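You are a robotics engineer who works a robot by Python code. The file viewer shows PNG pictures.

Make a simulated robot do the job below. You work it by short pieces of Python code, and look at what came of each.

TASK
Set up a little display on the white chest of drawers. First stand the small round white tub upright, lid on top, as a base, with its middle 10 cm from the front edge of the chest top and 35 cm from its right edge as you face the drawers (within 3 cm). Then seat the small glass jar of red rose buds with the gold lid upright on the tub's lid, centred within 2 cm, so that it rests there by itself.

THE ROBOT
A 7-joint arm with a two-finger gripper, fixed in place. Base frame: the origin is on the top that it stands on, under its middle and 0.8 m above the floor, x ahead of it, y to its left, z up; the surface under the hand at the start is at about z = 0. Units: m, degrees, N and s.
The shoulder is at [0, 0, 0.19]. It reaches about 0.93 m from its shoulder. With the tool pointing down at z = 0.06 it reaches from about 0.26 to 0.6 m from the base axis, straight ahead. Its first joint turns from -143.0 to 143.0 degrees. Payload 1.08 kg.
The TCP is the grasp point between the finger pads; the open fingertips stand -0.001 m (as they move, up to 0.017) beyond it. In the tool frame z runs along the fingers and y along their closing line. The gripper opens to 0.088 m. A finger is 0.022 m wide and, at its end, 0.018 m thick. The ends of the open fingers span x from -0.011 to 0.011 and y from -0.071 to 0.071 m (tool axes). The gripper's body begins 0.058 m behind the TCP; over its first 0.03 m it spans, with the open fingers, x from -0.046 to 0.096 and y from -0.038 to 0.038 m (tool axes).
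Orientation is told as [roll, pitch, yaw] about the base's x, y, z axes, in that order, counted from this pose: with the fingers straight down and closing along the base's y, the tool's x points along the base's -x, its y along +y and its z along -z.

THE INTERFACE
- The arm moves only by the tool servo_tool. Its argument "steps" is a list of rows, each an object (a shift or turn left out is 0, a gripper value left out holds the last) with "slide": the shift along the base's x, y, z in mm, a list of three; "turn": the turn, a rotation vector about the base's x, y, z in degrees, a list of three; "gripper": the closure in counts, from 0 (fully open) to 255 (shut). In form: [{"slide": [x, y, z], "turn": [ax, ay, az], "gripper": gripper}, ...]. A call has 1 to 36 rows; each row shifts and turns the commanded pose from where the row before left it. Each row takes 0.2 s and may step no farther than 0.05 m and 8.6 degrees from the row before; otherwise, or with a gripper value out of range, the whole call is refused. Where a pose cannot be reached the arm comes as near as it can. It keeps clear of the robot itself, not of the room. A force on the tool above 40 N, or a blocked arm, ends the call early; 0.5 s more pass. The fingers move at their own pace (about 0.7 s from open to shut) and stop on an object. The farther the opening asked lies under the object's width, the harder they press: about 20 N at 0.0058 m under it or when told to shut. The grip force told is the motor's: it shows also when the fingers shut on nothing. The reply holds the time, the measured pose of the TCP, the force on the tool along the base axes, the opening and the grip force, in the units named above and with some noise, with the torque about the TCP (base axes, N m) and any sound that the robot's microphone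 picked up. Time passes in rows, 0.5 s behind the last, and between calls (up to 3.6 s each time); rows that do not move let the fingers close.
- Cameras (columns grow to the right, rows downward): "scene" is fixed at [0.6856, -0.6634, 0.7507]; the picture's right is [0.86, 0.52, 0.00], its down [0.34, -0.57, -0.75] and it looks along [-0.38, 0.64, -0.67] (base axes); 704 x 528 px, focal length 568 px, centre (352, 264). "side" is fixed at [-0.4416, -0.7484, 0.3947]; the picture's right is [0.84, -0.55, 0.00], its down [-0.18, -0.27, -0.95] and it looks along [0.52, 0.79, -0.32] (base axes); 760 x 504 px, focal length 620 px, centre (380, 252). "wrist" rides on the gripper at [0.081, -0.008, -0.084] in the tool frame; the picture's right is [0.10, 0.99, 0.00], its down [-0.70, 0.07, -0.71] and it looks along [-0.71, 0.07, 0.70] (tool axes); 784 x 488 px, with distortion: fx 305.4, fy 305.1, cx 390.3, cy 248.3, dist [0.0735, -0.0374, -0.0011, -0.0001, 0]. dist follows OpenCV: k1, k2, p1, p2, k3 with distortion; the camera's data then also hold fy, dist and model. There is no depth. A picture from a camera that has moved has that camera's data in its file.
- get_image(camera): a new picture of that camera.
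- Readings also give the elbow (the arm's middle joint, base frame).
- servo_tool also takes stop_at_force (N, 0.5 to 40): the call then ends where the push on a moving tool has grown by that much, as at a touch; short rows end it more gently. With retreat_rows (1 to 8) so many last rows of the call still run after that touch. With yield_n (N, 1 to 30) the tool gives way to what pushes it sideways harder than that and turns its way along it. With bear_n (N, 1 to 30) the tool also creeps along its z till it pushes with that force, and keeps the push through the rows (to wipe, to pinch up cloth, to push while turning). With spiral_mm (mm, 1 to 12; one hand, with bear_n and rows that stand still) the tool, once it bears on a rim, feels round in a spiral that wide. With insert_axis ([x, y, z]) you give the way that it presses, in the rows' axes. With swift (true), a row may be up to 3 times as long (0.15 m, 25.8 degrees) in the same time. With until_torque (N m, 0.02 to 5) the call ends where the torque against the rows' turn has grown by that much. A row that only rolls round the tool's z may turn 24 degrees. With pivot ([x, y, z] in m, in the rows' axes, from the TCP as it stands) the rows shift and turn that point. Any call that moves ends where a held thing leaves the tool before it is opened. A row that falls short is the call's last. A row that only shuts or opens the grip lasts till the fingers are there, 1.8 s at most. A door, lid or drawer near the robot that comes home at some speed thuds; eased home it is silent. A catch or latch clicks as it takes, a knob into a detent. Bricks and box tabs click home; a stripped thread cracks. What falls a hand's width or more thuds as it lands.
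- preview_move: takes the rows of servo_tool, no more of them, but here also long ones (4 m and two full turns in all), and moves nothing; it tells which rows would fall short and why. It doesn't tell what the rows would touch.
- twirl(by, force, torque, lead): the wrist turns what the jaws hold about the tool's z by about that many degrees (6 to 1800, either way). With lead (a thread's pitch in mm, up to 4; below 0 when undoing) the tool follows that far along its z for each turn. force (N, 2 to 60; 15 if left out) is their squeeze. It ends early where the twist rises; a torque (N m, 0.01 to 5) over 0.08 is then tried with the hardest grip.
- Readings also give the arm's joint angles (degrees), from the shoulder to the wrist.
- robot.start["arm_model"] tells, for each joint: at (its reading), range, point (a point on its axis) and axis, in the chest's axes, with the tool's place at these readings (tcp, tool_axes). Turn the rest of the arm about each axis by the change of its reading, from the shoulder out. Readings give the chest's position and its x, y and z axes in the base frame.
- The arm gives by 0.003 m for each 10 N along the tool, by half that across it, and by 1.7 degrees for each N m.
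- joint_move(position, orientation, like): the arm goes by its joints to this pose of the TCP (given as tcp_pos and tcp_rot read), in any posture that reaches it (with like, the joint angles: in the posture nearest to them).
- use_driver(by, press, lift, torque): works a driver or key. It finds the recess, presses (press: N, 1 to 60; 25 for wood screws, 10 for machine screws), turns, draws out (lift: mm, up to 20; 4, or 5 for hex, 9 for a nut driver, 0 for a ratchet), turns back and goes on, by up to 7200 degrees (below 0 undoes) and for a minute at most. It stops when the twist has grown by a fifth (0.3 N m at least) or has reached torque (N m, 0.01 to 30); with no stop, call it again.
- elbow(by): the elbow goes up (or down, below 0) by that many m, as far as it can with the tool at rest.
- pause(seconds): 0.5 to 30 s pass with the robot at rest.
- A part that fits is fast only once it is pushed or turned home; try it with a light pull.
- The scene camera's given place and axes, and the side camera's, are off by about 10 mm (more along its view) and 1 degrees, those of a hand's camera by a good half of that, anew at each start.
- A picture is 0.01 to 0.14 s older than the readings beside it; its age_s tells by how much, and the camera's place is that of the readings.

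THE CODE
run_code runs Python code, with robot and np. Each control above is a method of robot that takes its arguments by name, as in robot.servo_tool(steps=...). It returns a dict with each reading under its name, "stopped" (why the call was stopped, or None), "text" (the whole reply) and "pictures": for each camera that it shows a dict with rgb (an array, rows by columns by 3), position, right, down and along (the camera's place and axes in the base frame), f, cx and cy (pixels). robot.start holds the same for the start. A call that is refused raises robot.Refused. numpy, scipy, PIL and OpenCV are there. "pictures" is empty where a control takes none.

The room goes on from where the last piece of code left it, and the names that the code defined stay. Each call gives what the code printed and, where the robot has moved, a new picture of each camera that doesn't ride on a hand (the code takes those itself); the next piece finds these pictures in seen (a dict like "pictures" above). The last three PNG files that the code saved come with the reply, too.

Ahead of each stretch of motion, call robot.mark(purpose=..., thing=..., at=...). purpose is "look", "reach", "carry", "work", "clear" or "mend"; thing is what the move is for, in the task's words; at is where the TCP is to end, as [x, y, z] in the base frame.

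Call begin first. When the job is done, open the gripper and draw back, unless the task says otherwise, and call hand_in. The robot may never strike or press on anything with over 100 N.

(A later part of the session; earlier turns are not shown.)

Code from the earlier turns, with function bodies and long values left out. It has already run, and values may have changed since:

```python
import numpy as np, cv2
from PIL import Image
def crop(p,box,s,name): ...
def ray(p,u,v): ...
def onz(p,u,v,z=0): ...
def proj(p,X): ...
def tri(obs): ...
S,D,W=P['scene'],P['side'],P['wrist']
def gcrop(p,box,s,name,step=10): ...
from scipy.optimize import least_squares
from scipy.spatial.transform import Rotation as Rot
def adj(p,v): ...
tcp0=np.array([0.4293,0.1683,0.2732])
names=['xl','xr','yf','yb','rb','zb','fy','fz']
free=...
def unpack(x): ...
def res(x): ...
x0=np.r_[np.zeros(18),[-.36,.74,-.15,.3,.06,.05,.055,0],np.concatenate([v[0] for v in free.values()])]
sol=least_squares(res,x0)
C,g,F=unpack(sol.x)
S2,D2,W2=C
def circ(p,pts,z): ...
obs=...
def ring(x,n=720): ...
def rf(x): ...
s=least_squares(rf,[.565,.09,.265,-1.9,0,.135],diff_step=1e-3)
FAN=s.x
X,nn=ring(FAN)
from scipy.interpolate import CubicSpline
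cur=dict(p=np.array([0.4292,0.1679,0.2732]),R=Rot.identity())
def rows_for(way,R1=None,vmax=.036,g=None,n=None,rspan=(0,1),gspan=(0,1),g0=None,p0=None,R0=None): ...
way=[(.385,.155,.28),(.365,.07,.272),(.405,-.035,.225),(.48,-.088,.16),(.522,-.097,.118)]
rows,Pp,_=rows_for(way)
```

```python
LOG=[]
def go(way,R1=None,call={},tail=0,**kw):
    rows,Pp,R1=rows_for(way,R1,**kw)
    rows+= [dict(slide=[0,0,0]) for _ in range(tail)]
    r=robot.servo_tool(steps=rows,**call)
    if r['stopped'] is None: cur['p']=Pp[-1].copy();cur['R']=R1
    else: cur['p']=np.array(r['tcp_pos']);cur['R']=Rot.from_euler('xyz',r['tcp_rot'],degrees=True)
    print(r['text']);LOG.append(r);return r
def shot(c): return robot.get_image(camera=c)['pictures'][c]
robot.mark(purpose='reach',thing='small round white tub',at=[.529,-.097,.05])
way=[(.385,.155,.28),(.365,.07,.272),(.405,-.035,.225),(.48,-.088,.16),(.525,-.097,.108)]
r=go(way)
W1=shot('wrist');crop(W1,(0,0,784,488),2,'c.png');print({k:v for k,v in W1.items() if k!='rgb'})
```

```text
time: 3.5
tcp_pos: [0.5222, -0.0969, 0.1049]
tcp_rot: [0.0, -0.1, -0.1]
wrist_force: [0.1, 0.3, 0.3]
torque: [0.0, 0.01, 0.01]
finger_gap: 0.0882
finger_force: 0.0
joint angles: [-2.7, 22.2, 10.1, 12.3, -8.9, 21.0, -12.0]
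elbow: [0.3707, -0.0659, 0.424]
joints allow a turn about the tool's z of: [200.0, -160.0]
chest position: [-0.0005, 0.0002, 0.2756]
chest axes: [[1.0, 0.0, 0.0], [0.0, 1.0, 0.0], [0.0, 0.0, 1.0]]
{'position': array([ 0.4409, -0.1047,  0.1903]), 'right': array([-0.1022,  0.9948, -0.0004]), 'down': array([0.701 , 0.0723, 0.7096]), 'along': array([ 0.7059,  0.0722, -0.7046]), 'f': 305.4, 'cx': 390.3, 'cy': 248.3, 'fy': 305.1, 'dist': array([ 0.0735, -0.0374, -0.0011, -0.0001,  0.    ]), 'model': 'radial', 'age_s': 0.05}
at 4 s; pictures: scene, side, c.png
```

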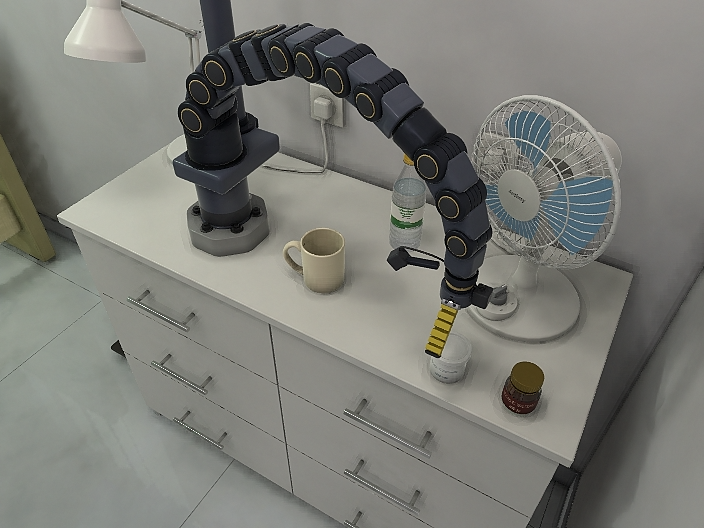

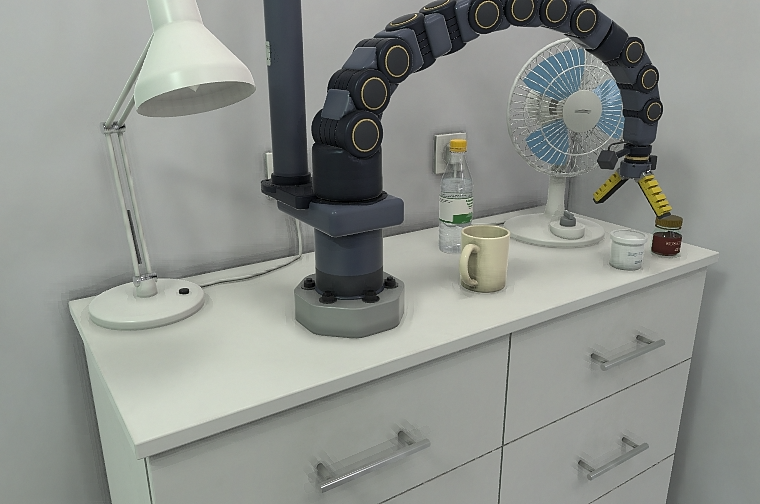

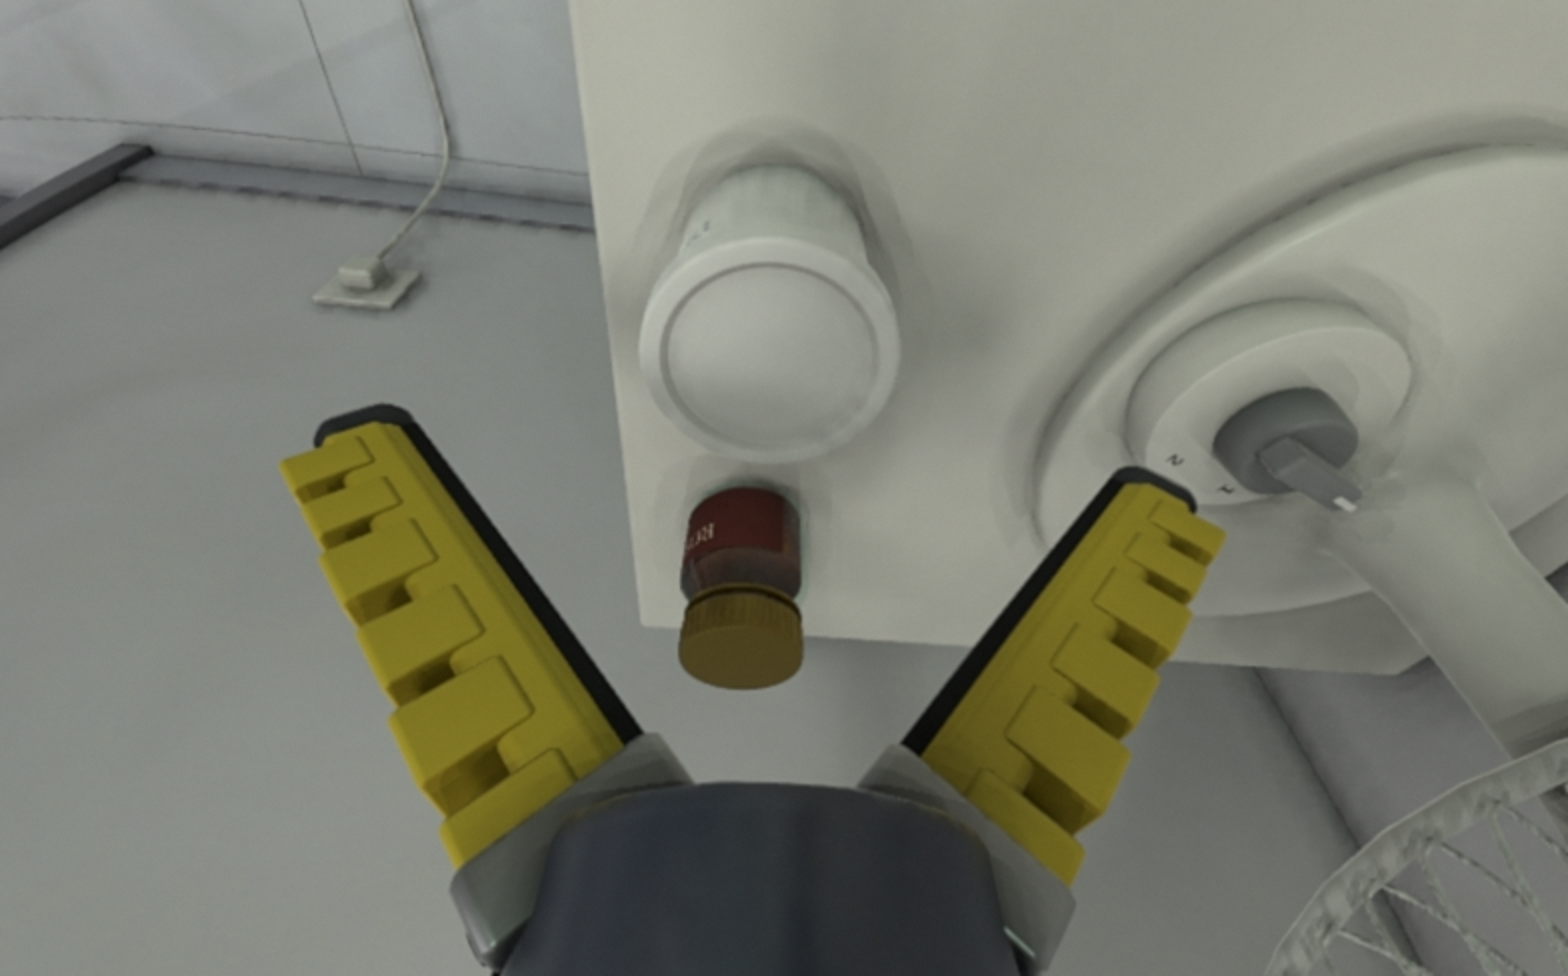

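```python
r=robot.get_image(camera='wrist');print(r['text']);W1=r['pictures']['wrist'];print(W1['position'])
gcrop(W1,(290,60,490,360),4,'a.png',20)
gcrop(seen['scene'],(380,235,560,425),6,'b.png',10)
gcrop(seen['side'],(580,130,730,280),7,'c.png',10)
```

```text
taken
[ 0.4409 -0.1047  0.1903]
at 4 s; pictures: a.png, b.png, c.png
```

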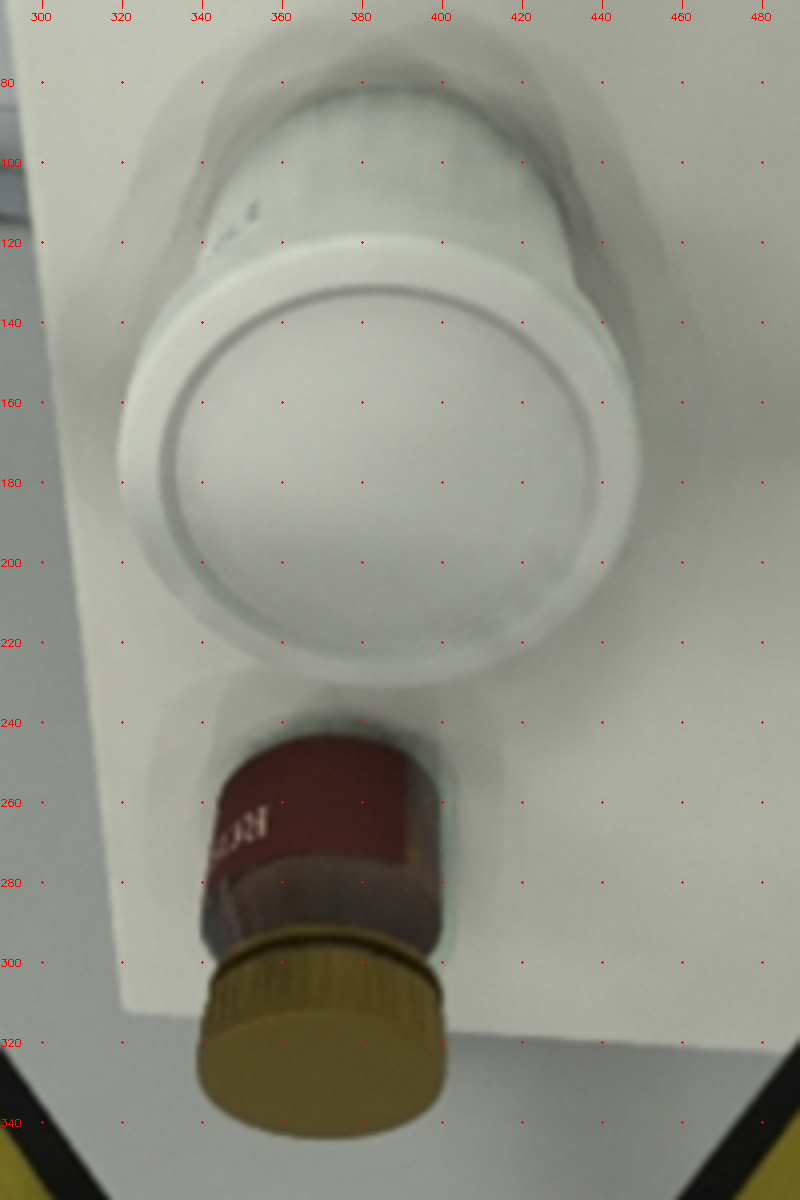

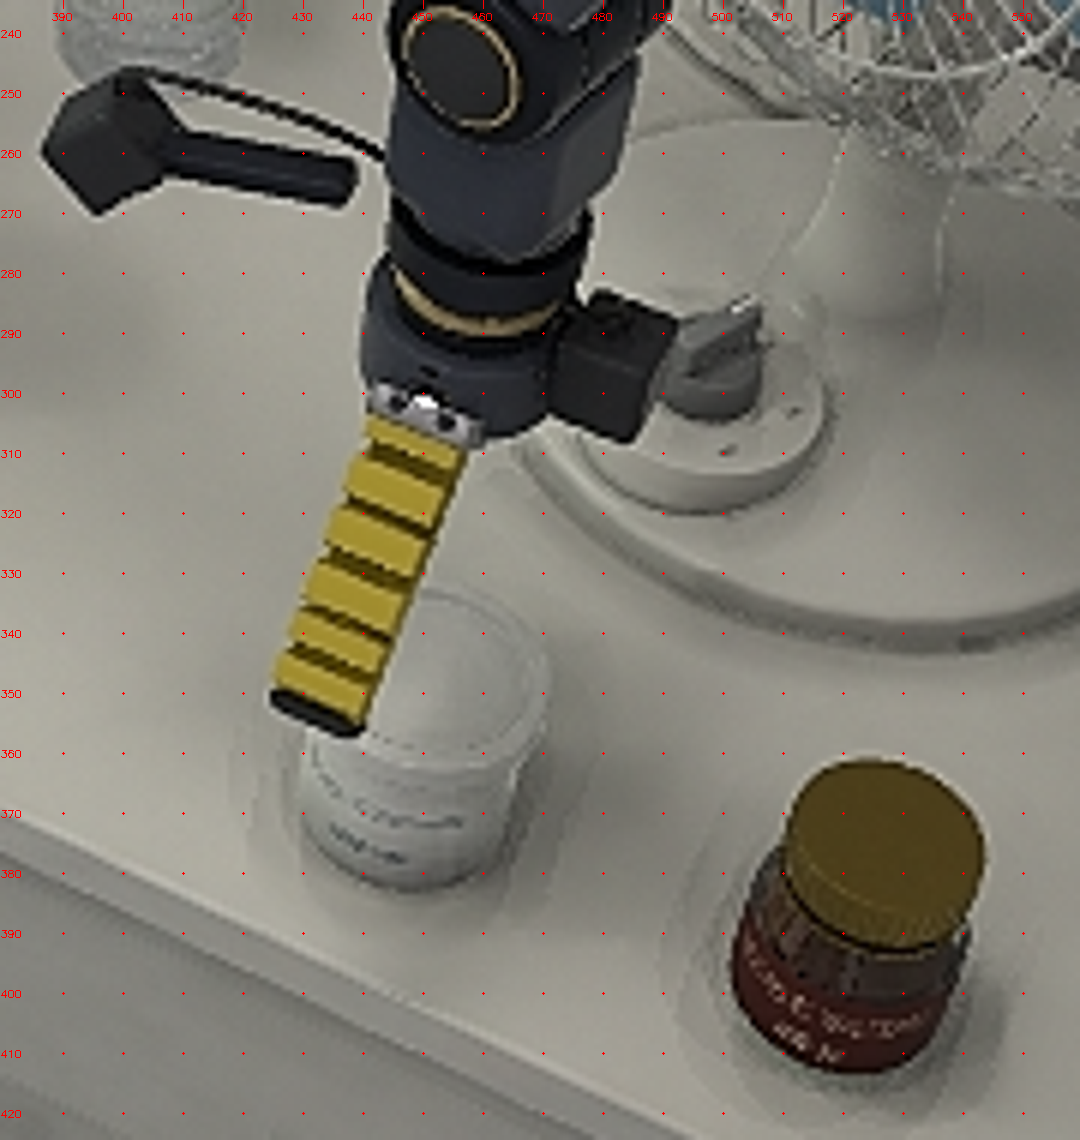

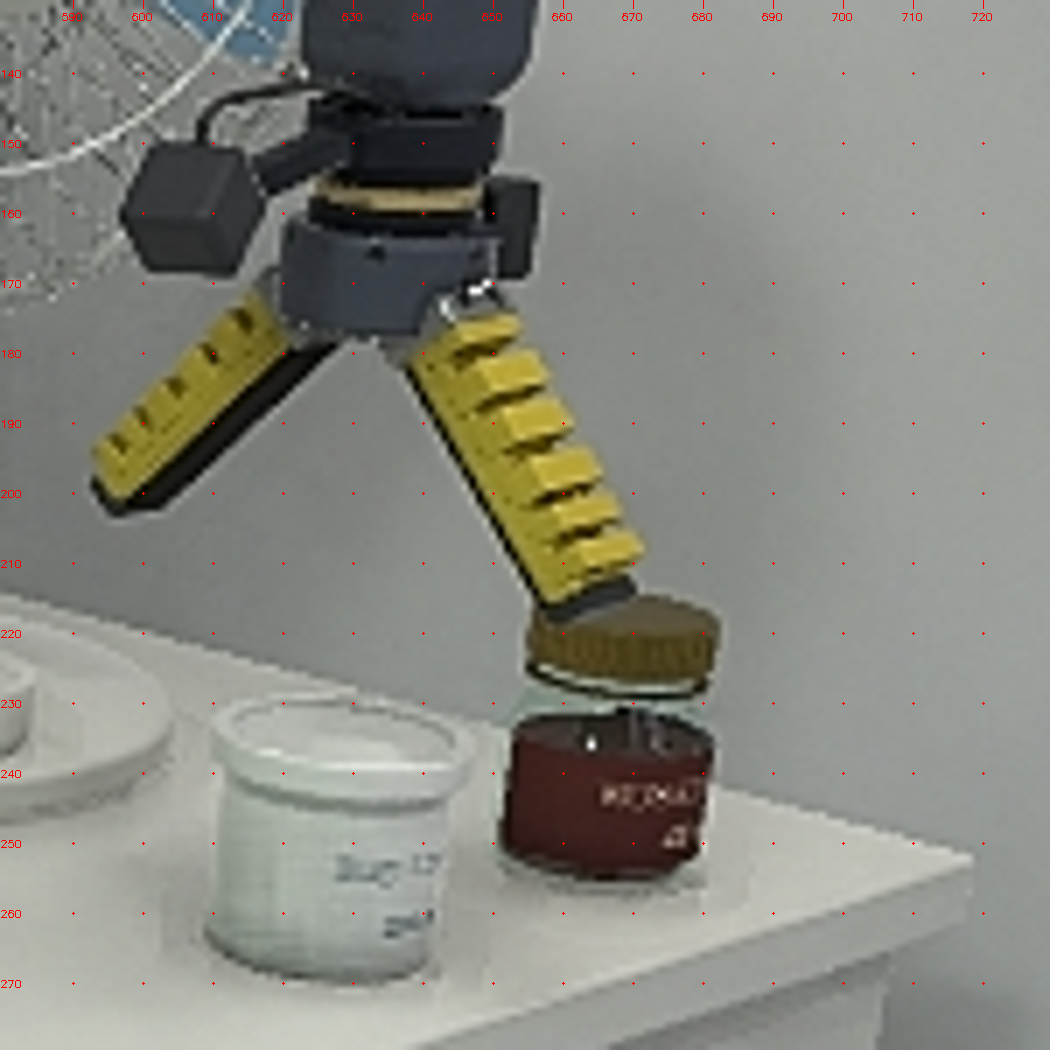

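```python
def adjw(p,v):
    M=np.array([p['right'],p['down'],p['along']]).T
    return adj(p,np.r_[M@v[:3],M@v[3:]])
tcp1=np.array([0.5222,-0.0969,0.1049])
def unpack2(x):
    C=[adj(S,x[0:6]),adj(D,x[6:12]),adjw(W,x[12:18]),adjw(W1,x[12:18])]
    return C,dict(zip(names,x[18:26])),dict(zip(free,x[26:47].reshape(-1,3))),x[47:]
free['knob']=([.55,.06,.056],[(0,498,293),(1,568,214.5),(2,282,174)])
def res2(x):
    C,g,F,e=unpack2(x);r=[]
    def ob(c,X,u,v,s=1): r.extend((proj(C[c],np.array(X))[0]-[u,v])/s)
    def cir(c,cen,z,rad,pts,s):
        for u,v in pts: r.append((np.linalg.norm(onz(C[c],u,v,z)[:2]-cen[:2])-rad)/s)
    ob(0,[g['xl'],g['yf'],0],57.3,215.5);ob(0,[g['xr'],g['yf'],0],572,460.5);ob(0,[g['xr'],g['yb'],0],632.7,273)
    ob(1,[g['xl'],g['yf'],0],136,444);ob(1,[g['xr'],g['yf'],0],718.5,252.3);ob(1,[g['xl'],g['yb'],0],69,301.3)
    ob(2,[g['xr'],g['yb'],0],444.5,265.7);ob(3,[g['xr'],g['yf'],0],320,312);ob(3,[g['xr'],g['yb'],0],698,336.5,1.5)
    for c,u,v,k in[(2,539,0,'yb'),(2,45,0,'yf'),(2,95.5,106,'yf'),(2,133,172,'yf'),(2,151,203,'yf'),(0,280,151.5,'yb'),(0,390,189.5,'yb'),(1,383,237.5,'yb'),(3,284,0,'yf'),(3,297.5,116,'yf'),(3,311,230,'yf')]:
        r.append((onz(C[c],u,v)[1]-g[k])/(.002 if c<3 else .001))
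    for c,a,u,v in[(0,210,196,209),(0,270,205.5,226.5),(0,330,236.5,227.5),(0,30,255.5,210),(1,150,309,281),(1,210,327.5,294.5),(1,270,370,294),(1,330,390,280)]:
        ob(c,[g['rb']*np.cos(np.radians(a)),g['rb']*np.sin(np.radians(a)),g['zb']],u,v)
    ob(0,tcp0+[0,-g['fy'],g['fz']],459,148,1.5);ob(1,tcp0+[0,-g['fy'],g['fz']],517,105,1.5);ob(1,tcp0+[0,g['fy'],g['fz']],469,101,1.5)
    ob(0,tcp1+[0,-g['fy'],g['fz']],432.5,353.5,1.5);ob(1,tcp1+[0,-g['fy'],g['fz']],663.5,215,1.5);ob(1,tcp1+[0,g['fy'],g['fz']],598,201,1.5)
    ob(2,tcp0+[-.011,-e[4],e[5]],191,202.5,2);ob(2,tcp0+[-.011,e[4],e[5]],566,233,2)
    r.append((g['fz']-.003)/.004);r.append((e[5]-.001)/.003)
    for k,(x0,o) in free.items():
        for c,u,v in o: ob(c,F[k],u,v,1.2)
    T,J=F['tub'],F['jar']
    cir(3,T,T[2],e[0],[(329.3,176),(384,130.3),(439.5,177),(345,143),(424,145)],.0005)
    cir(2,T,T[2],e[0],[(84,127),(101,116),(130,129),(146,155)],.001)
    cir(3,T,T[2]-.002,e[1],[(319,177),(449.7,175),(385,231.3),(340,218),(430,216)],.0005)
    cir(3,T,0.002,e[2],[(387,81),(365,86),(412,88),(428,106)],.001)
    cir(3,J,J[2],e[3],[(339,325),(370,344),(401,327),(371,312.5),(349,339),(392,339.5)],.0007)
    cir(0,J,J[2],e[3],[(511,371.5),(525,361),(544,377),(530,386.5)],.001)
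    r.extend(x[0:3]/.01);r.extend(x[3:6]/.012);r.extend(x[6:9]/.01);r.extend(x[9:12]/.012);r.extend(x[12:15]/.004);r.extend(x[15:18]/.008)
    return np.array(r)
x0=np.r_[sol.x,[.026,.032,.028,.024,.056,.001]];x0[12:18]=0
sol2=least_squares(res2,x0,loss='soft_l1');C,g,F,e=unpack2(sol2.x)
print(sol2.x[:18].reshape(3,6));print({k:round(float(v),4) for k,v in g.items()});print(F,e);print(np.round(sol2.fun,1))
S2,D2,W2,W12=C;VW=sol2.x[12:18]
J=F['jar']
print('jar body',[np.linalg.norm(onz(W12,u,v,z)[:2]-J[:2]) for u,v,z in[(403,290,.045),(372,239,.002)]])
for z in(0,.04,.05,.06,.074): print(z,proj(D2,[J[0]-.02,J[1]-.012,z]))
for z in(0,.05,.055,.06): print(z,proj(D2,[F['tub'][0]-.027,F['tub'][1]-.018,z]))
```

```text
[[-0.0082  0.0069  0.0056 -0.0166 -0.0152 -0.0093]
 [ 0.0074  0.0027 -0.0032  0.0048  0.0038 -0.001 ]
 [ 0.0022  0.0018 -0.0001 -0.0052 -0.0035 -0.0033]]
{'xl': -0.3473, 'xr': 0.7464, 'yf': -0.1516, 'yb': 0.2985, 'rb': 0.0604, 'zb': 0.0549, 'fy': 0.0663, 'fz': 0.0054}
{'tub': array([ 0.5286, -0.0972,  0.0622]), 'jar': array([ 0.6482, -0.097 ,  0.0742]), 'bot': array([0.3298, 0.1481, 0.2163]), 'mug': array([ 0.247 , -0.0243,  0.0965]), 'hub': array([0.5438, 0.0426, 0.267 ]), 'knob': array([0.5508, 0.0589, 0.0552]), 'seam': array([ 0.2029, -0.1393, -0.0316])} [0.0273 0.0328 0.0284 0.0229 0.0646 0.0027]
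[-0.6  0.7 -0.6  0.5  0.6 -0.4 -0.1 -0.4  0.1 -0.3  0.1 -0.2  0.1  0.6  0.3 -0.1  0.3 -0.2 -0.2  0.5 -0.   0.5  0.7  1.5  0.4 -0.2 -0.1 -0.4 -0.4
 -0.   0.2  0.4 -0.7  0.4 -1.4  0.5 -0.2 -0.7  1.   0.5  0.5  0.8 -0.2 -0.6 -0.2  0.3  0.  -0.3  0.2  0.2 -0.5 -0.3  0.4 -0.1  0.7  0.2 -0.4 -0.
 -0.3 -0.1  0.1  0.6  0.6 -0.2 -0.7 -0.1 -0.6 -0.1  2.8  0.1 -0.1 -0.4 -0.2 -0.  -0.5  0.3  0.5 -0.   0.1 -0.1 -0.1 -0.  -0.   0.   0.   0.2 -0.8
 -0.   1.4 -0.2  0.2  0.1 -2.4  0.6  0.7 -0.5  0.6  0.   0.8  0.8 -1.4 -0.8 -0.6 -1.  -0.9 -0.7  0.2  2.4  0.1 -0.4 -0.5  0.3  0.7  0.4  0.1  0.5
 -0.6 -0.3 -0.4  0.5 -0.1  0.7 -0.5 -0.8  0.7  0.6 -1.4 -1.3 -0.8  0.7  0.3 -0.3  0.4  0.3 -0.1  0.6  0.4 -0.  -0.6 -0.4 -0.4]
jar body [np.float64(0.026723074921523322), np.float64(0.024153218074693575)]
0 [[662.4717 257.3071]]
0.04 [[665.4442 237.2712]]
0.05 [[666.1975 232.1933]]
0.06 [[666.955  227.0876]]
0.074 [[668.0226 219.892 ]]
0 [[623.3859 271.3402]]
0.05 [[626.7805 244.8109]]
0.055 [[627.1254 242.1152]]
0.06 [[627.4714 239.4116]]
at 4 s; pictures: none, as the robot has not moved
```

```python
cur['p']=tcp1.copy()
r=go([(.5272,-.0972,.08),(.5282,-.0972,.049)],n=5,tail=1)
W3=shot('wrist');crop(W3,(0,0,784,488),2,'c.png')
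```

```text
time: 5.0
tcp_pos: [0.5312, -0.0982, 0.054]
tcp_rot: [0.0, -0.1, -0.1]
wrist_force: [0.2, -0.2, 0.1]
torque: [0.01, -0.03, 0.02]
finger_gap: 0.0882
finger_force: 0.0
joint angles: [-3.2, 25.2, 10.2, 11.0, -5.8, 20.0, -13.7]
elbow: [0.3862, -0.0618, 0.3769]
joints allow a turn about the tool's z of: [190.0, -160.0]
chest position: [-0.0005, 0.0002, 0.2756]
chest axes: [[1.0, 0.0, 0.0], [0.0, 1.0, 0.0], [0.0, 0.0, 1.0]]
at 5 s; pictures: scene, side, c.png
```

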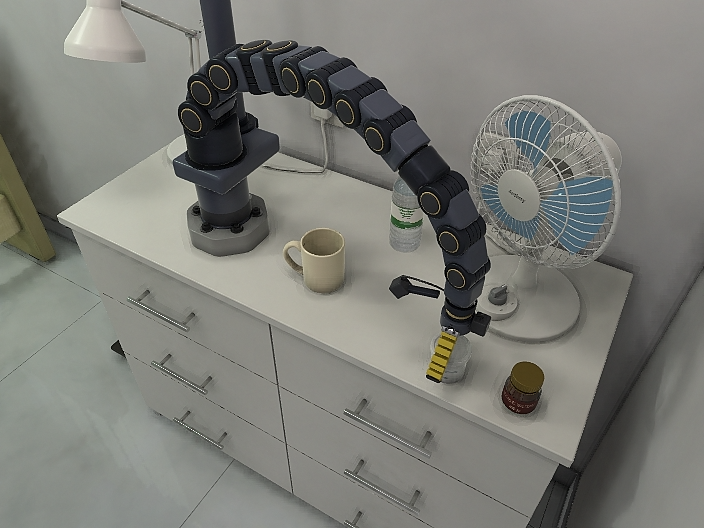

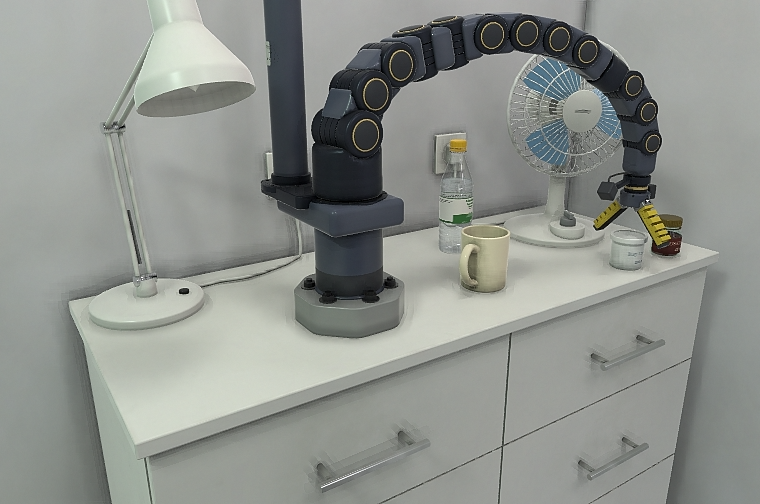

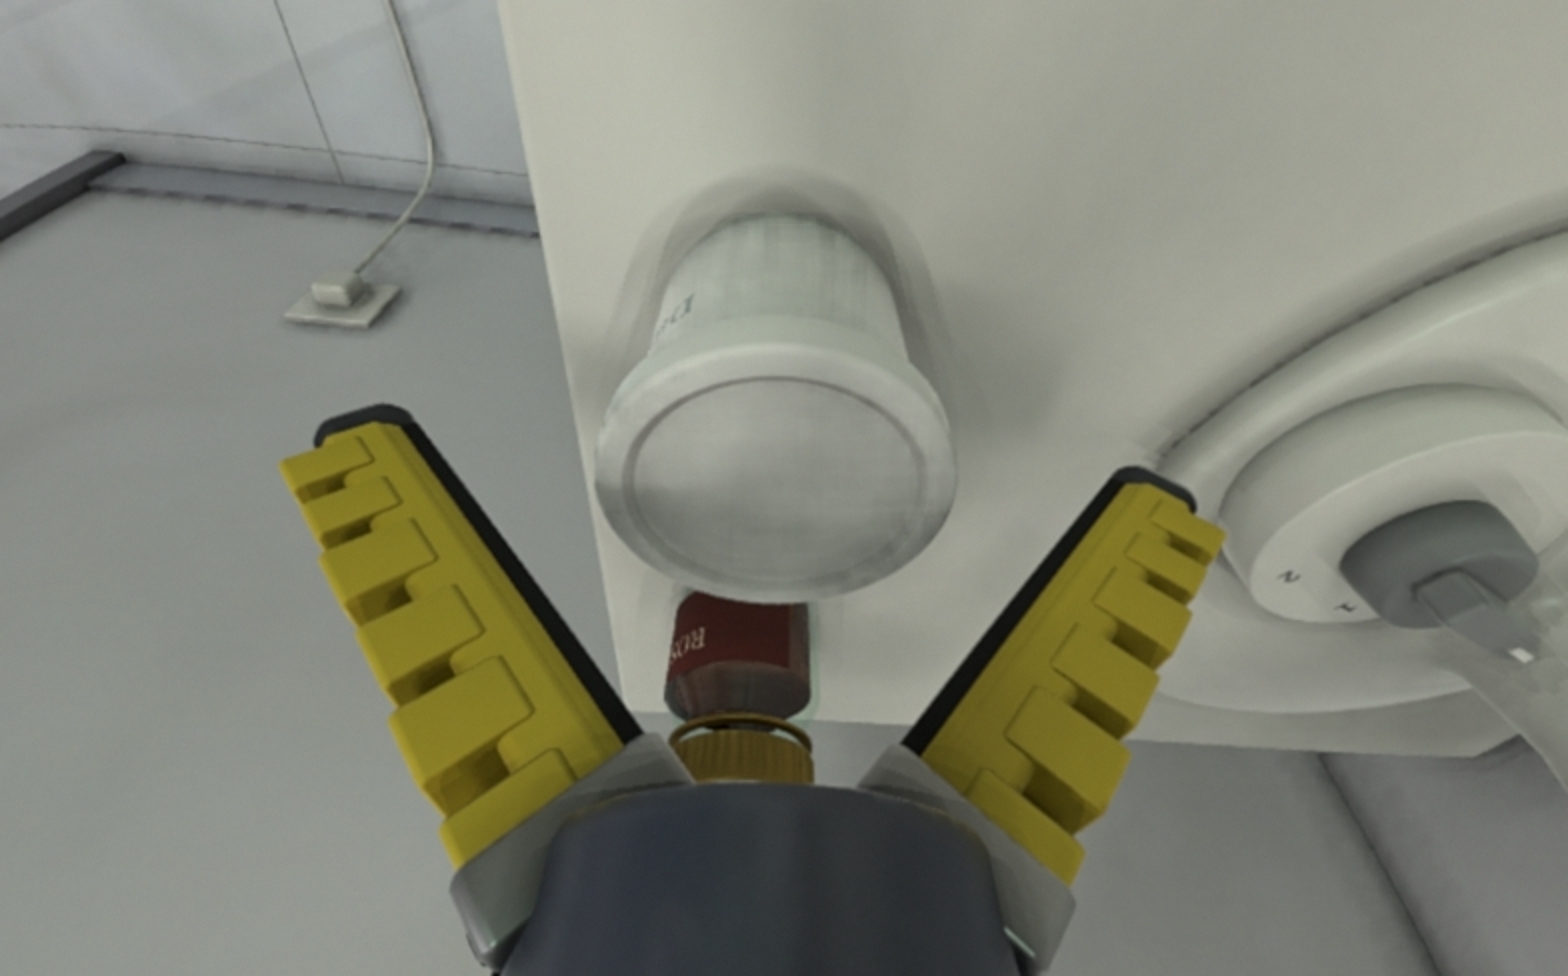

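```python
cur['p']=np.array([.531,-.0973,.0521])
W3c=adjw(W3,VW);print(W3['position'])
for z in(.058,.060,.062):
    print(z,circ(W3c,[(297.5,238),(478.5,236),(388,301),(325,279),(450,279)],z-.002),circ(W12,[(319,177),(449.7,175),(385,231.3),(340,218),(430,216)],z-.002))
    print(z,circ(W3c,[(311,239),(388,188),(464,238),(335,205),(440,203)],z),circ(W12,[(329.3,176),(384,130.3),(439.5,177),(345,143),(424,145)],z))
print('foot',circ(W3c,[(390,106.5),(350,122),(425,119),(335,142),(445,146)],.001))
```

```text
[ 0.4489 -0.1052  0.1383]
0.058 (array([ 0.5347, -0.0956]), np.float64(0.03399755299886556)) (array([ 0.5322, -0.0972]), np.float64(0.03361126205480905))
0.058 (array([ 0.5344, -0.0954]), np.float64(0.028929086766598715)) (array([ 0.5307, -0.097 ]), np.float64(0.027959987377700196))
0.06 (array([ 0.5327, -0.0958]), np.float64(0.03318424842702083)) (array([ 0.5308, -0.0973]), np.float64(0.0331155395499527))
0.06 (array([ 0.5324, -0.0956]), np.float64(0.028220070903886826)) (array([ 0.5294, -0.0971]), np.float64(0.027541440823213578))
0.062 (array([ 0.5307, -0.096 ]), np.float64(0.032370943855170295)) (array([ 0.5295, -0.0973]), np.float64(0.03261981704510224))
0.062 (array([ 0.5303, -0.0958]), np.float64(0.027511055041173113)) (array([ 0.528 , -0.0971]), np.float64(0.027122894268735476))
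foot (array([ 0.5313, -0.0956]), np.float64(0.02868949265692122))
at 5 s; pictures: none, as the robot has not moved
```

```python
r=robot.servo_tool(steps=[dict(slide=[-1,.8,-3.5],gripper=10),dict(slide=[0,0,-1.5],gripper=25),dict(gripper=255)])
cur['p']+=np.array([-1,.8,-5])/1000
print(r['text'])
W4=shot('wrist');crop(W4,(0,0,784,488),2,'c.png');crop(shot('side'),(560,150,720,290),6,'b.png')
```

```text
time: 6.4
tcp_pos: [0.53, -0.096, 0.0475]
tcp_rot: [-0.1, -0.2, -0.1]
wrist_force: [0.0, -1.1, -0.3]
torque: [-0.03, -0.03, 0.05]
finger_gap: 0.0659
finger_force: 15.6
joint angles: [-3.3, 25.3, 10.2, 11.1, -5.7, 19.6, -13.6]
elbow: [0.3859, -0.0607, 0.3763]
joints allow a turn about the tool's z of: [190.0, -170.0]
chest position: [-0.0005, 0.0002, 0.2756]
chest axes: [[1.0, 0.0, 0.0], [0.0, 1.0, 0.0], [0.0, 0.0, 1.0]]
at 6 s; pictures: scene, side, c.png, b.png
```

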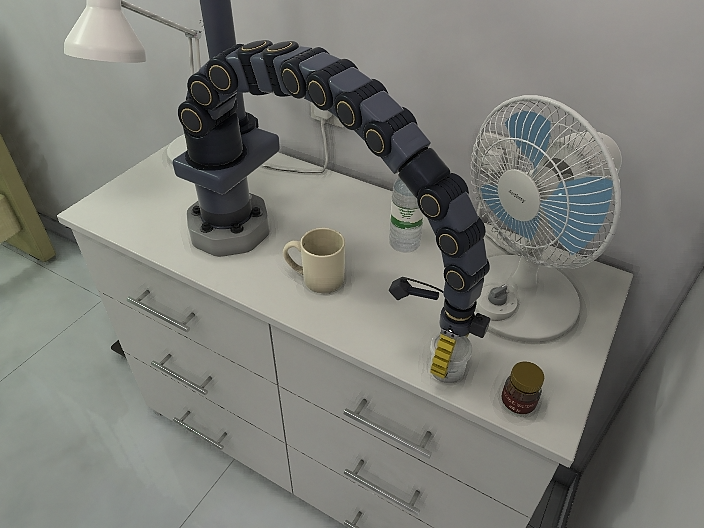

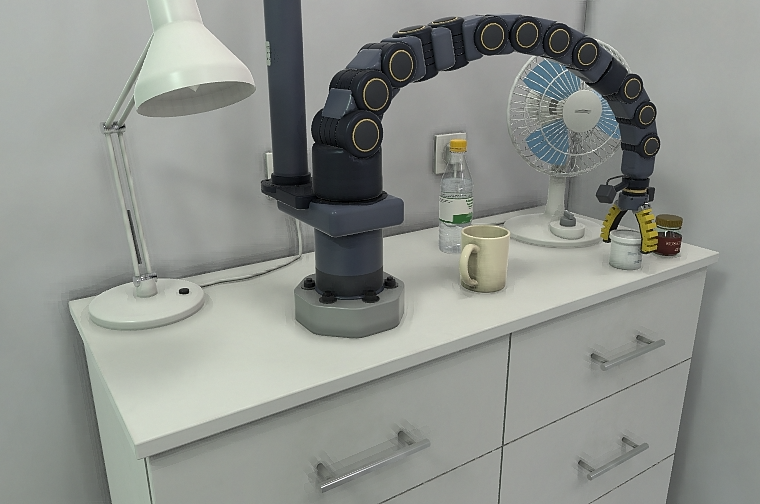

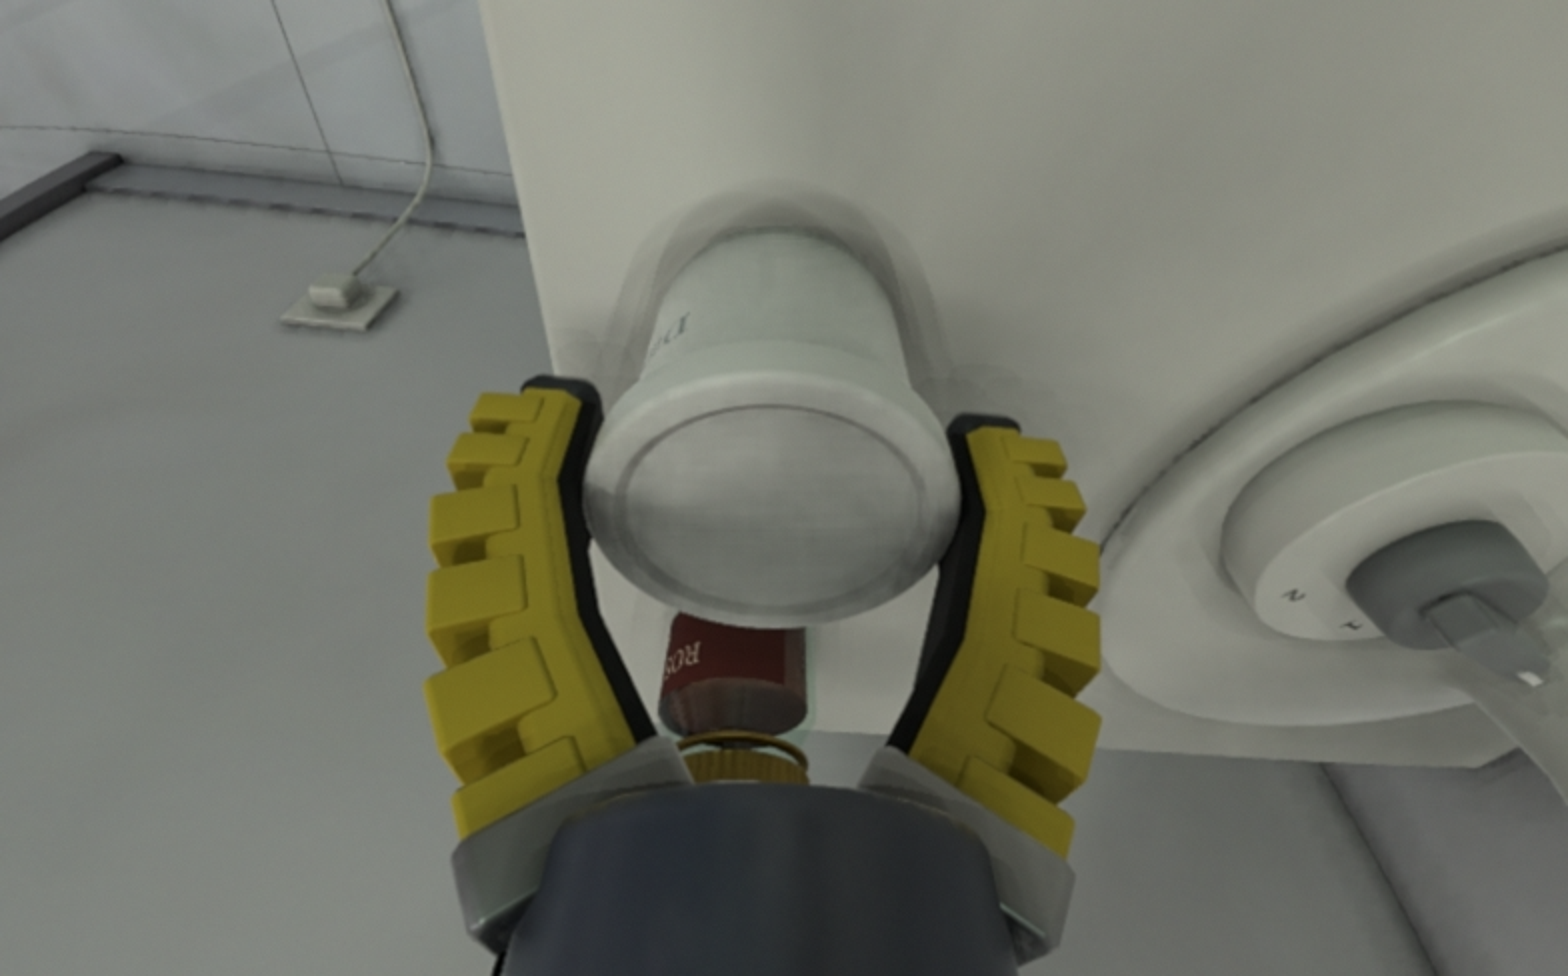

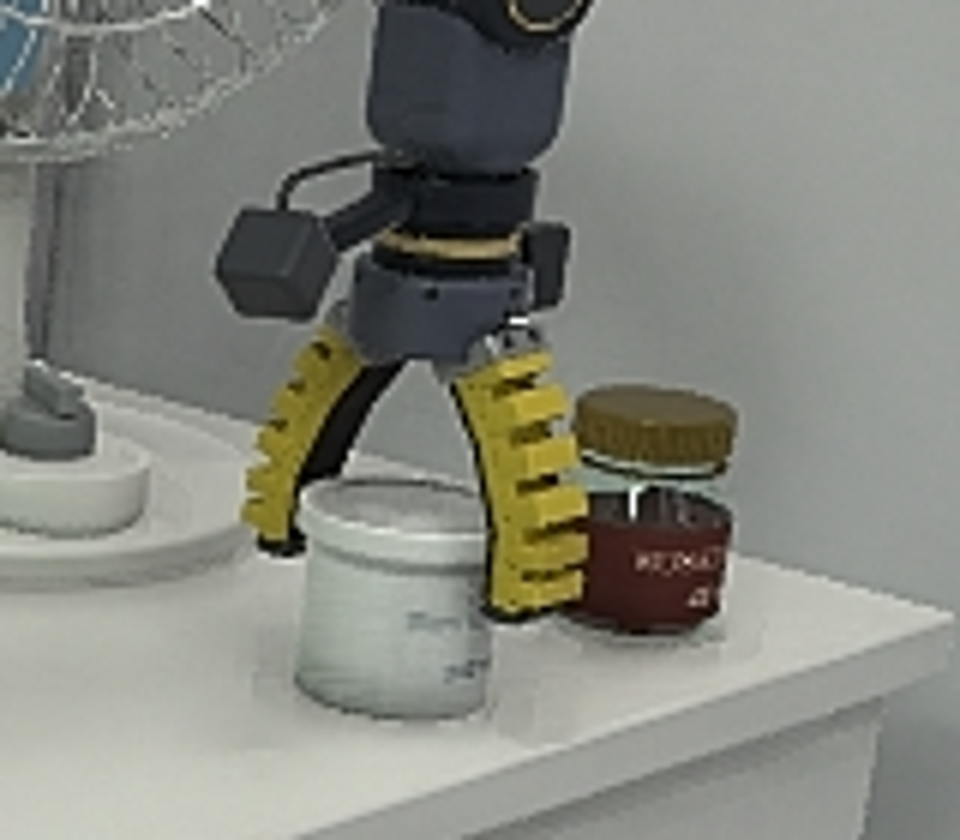

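```python
robot.mark(purpose='carry',thing='small round white tub',at=[.396,-.051,.047])
r=go([(.526,-.095,.066),(.47,-.077,.085),(.408,-.055,.075),(.396,-.051,.057)],n=10,tail=2)
W5=shot('wrist');crop(W5,(0,0,784,488),2,'c.png');crop(shot('side'),(450,160,650,320),5,'b.png')
```

```text
time: 8.9
tcp_pos: [0.3947, -0.0487, 0.0569]
tcp_rot: [-0.1, -0.1, -0.1]
wrist_force: [-0.2, -0.2, -1.7]
mean force: [-0.07, 0.28, -1.5]
torque: [0.02, -0.01, -0.03]
finger_gap: 0.0659
finger_force: 15.7
joint angles: [3.9, 17.1, 4.7, 26.3, -14.9, 8.0, 2.4]
elbow: [0.3269, -0.054, 0.4423]
joints allow a turn about the tool's z of: [210.0, -190.0]
chest position: [-0.0005, 0.0002, 0.2756]
chest axes: [[1.0, 0.0, 0.0], [0.0, 1.0, 0.0], [0.0, 0.0, 1.0]]
at 9 s; pictures: scene, side, c.png, b.png
```

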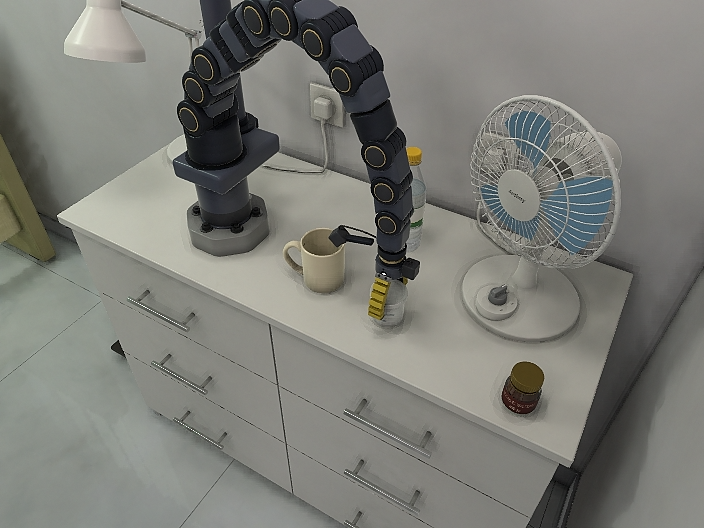

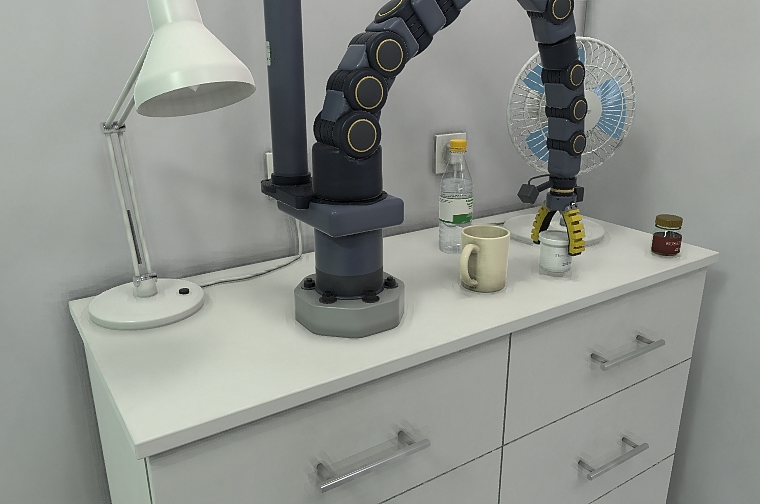

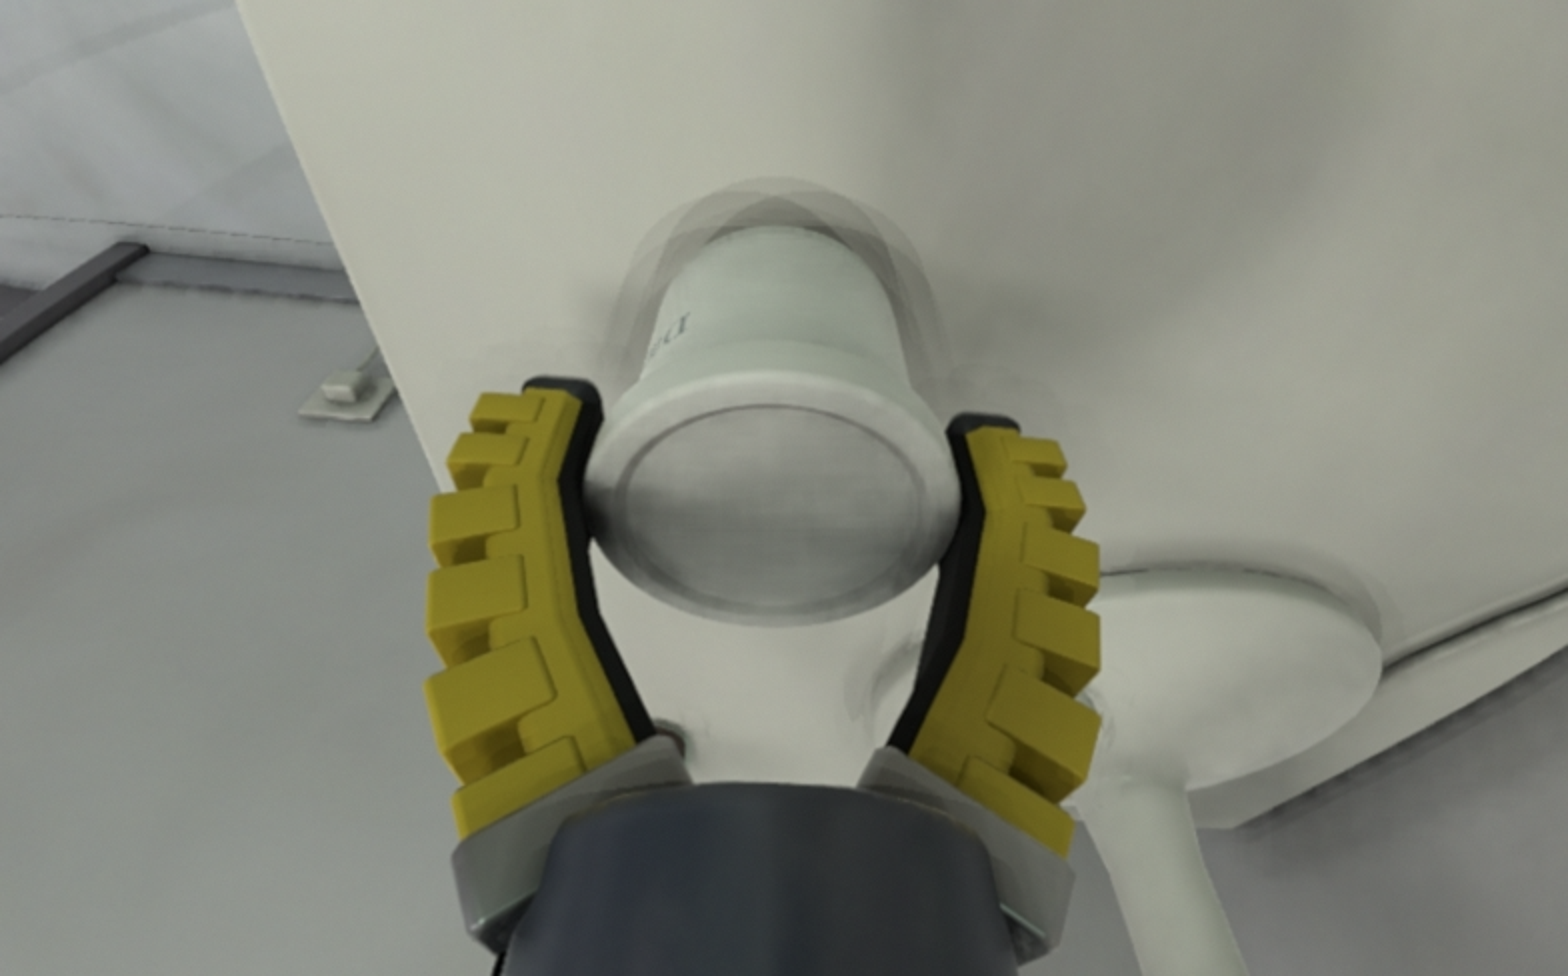

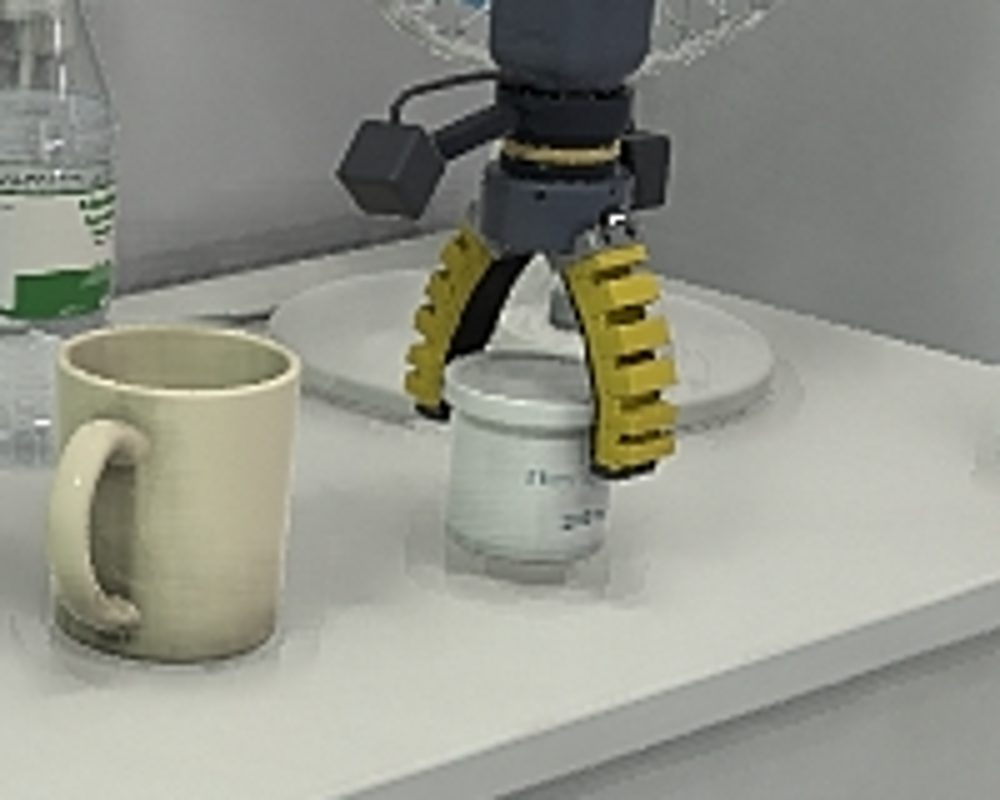

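```python
W5c=adjw(W5,VW);print('front edge',onz(W5c,118,0),onz(W5c,179,150),onz(W5c,222,243))
r=robot.servo_tool(steps=[dict(slide=[.5,-.5,-4]),dict(slide=[.5,-.5,-3]),dict(slide=[0,0,-2]),dict(slide=[0,0,-1.5]),dict(slide=[0,0,-1.5]),dict(slide=[0,0,-1])],stop_at_force=2.5)
print(r['text'])
```

```text
front edge [ 0.3424 -0.1523  0.    ] [ 0.4011 -0.1526  0.    ] [ 0.4655 -0.1505  0.    ]
time: 10.4
tcp_pos: [0.3967, -0.0508, 0.0473]
tcp_rot: [-0.1, -0.2, -0.1]
wrist_force: [0.1, -0.6, 0.3]
torque: [0.02, 0.0, 0.0]
finger_gap: 0.0659
finger_force: 15.7
joint angles: [3.9, 17.7, 4.8, 26.0, -14.9, 7.7, 2.2]
elbow: [0.3323, -0.054, 0.4339]
joints allow a turn about the tool's z of: [210.0, -190.0]
chest position: [-0.0005, 0.0002, 0.2756]
chest axes: [[1.0, 0.0, 0.0], [0.0, 1.0, 0.0], [0.0, 0.0, 1.0]]
stopped in row 5: the force on the tool changed by as much as was asked; the commanded pose now lies on the row's line, as far along as the tool got
at 10 s; pictures: scene, side
```

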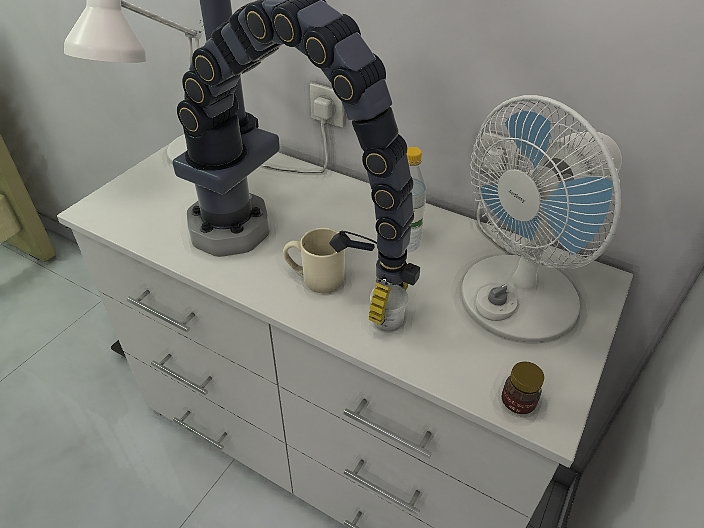

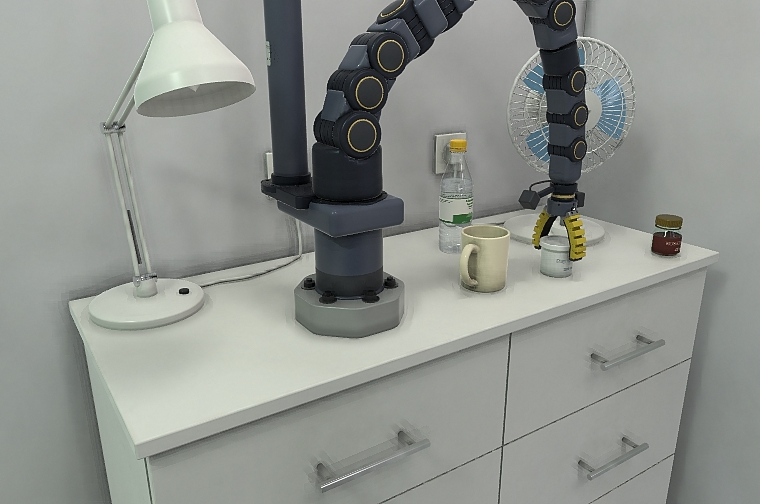

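```python
cur['p']=np.array([.3968,-.0517,.047])
RT=Rot.from_euler('y',-18,degrees=True)
way=[(.400,-.0525,.078),(.455,-.069,.122),(.555,-.091,.127),(.628,-.0965,.098)]
rows,Pp,_=rows_for(way,RT,rspan=(.12,.85));print(Pp)
pv=robot.preview_move(steps=rows+[dict(slide=[19,0,-52])]);print(pv['text'])
if 'every row' in pv['text']:
    robot.mark(purpose='clear',thing='small round white tub',at=[.397,-.052,.047])
    r=robot.servo_tool(steps=[dict(gripper=0)]);print(r['finger_gap'],r['tcp_pos'],r['stopped'])
    robot.mark(purpose='reach',thing='small glass jar of red rose buds',at=[.647,-.0965,.047])
    r=go(way,RT,rspan=(.12,.85),tail=1)
    W6=shot('wrist');crop(W6,(0,0,784,488),2,'c.png')
```

```text
[[ 0.3968 -0.0517  0.047 ]
 [ 0.3969 -0.0517  0.0544]
 [ 0.3995 -0.0524  0.0765]
 [ 0.418  -0.058   0.1024]
 [ 0.4453 -0.0662  0.1183]
 [ 0.4755 -0.0746  0.1279]
 [ 0.507  -0.0823  0.132 ]
 [ 0.5391 -0.0886  0.1302]
 [ 0.5706 -0.0928  0.1225]
 [ 0.601  -0.0952  0.1105]
 [ 0.6213 -0.0962  0.1012]
 [ 0.628  -0.0965  0.098 ]]
every row is in reach
0.0879 [0.3966, -0.0508, 0.0472] None
time: 13.5
tcp_pos: [0.6294, -0.0963, 0.1005]
tcp_rot: [0.1, -17.9, 0.1]
wrist_force: [-1.1, -0.3, -0.3]
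torque: [0.0, 0.0, 0.01]
finger_gap: 0.0879
finger_force: 0.1
joint angles: [-6.3, 27.3, 11.3, 5.6, 2.4, 19.4, -17.7]
elbow: [0.3978, -0.0542, 0.371]
joints allow a turn about the tool's z of: [190.0, -170.0]
chest position: [-0.0005, 0.0002, 0.2756]
chest axes: [[1.0, 0.0, 0.0], [0.0, 1.0, 0.0], [0.0, 0.0, 1.0]]
at 14 s; pictures: scene, side, c.png
```

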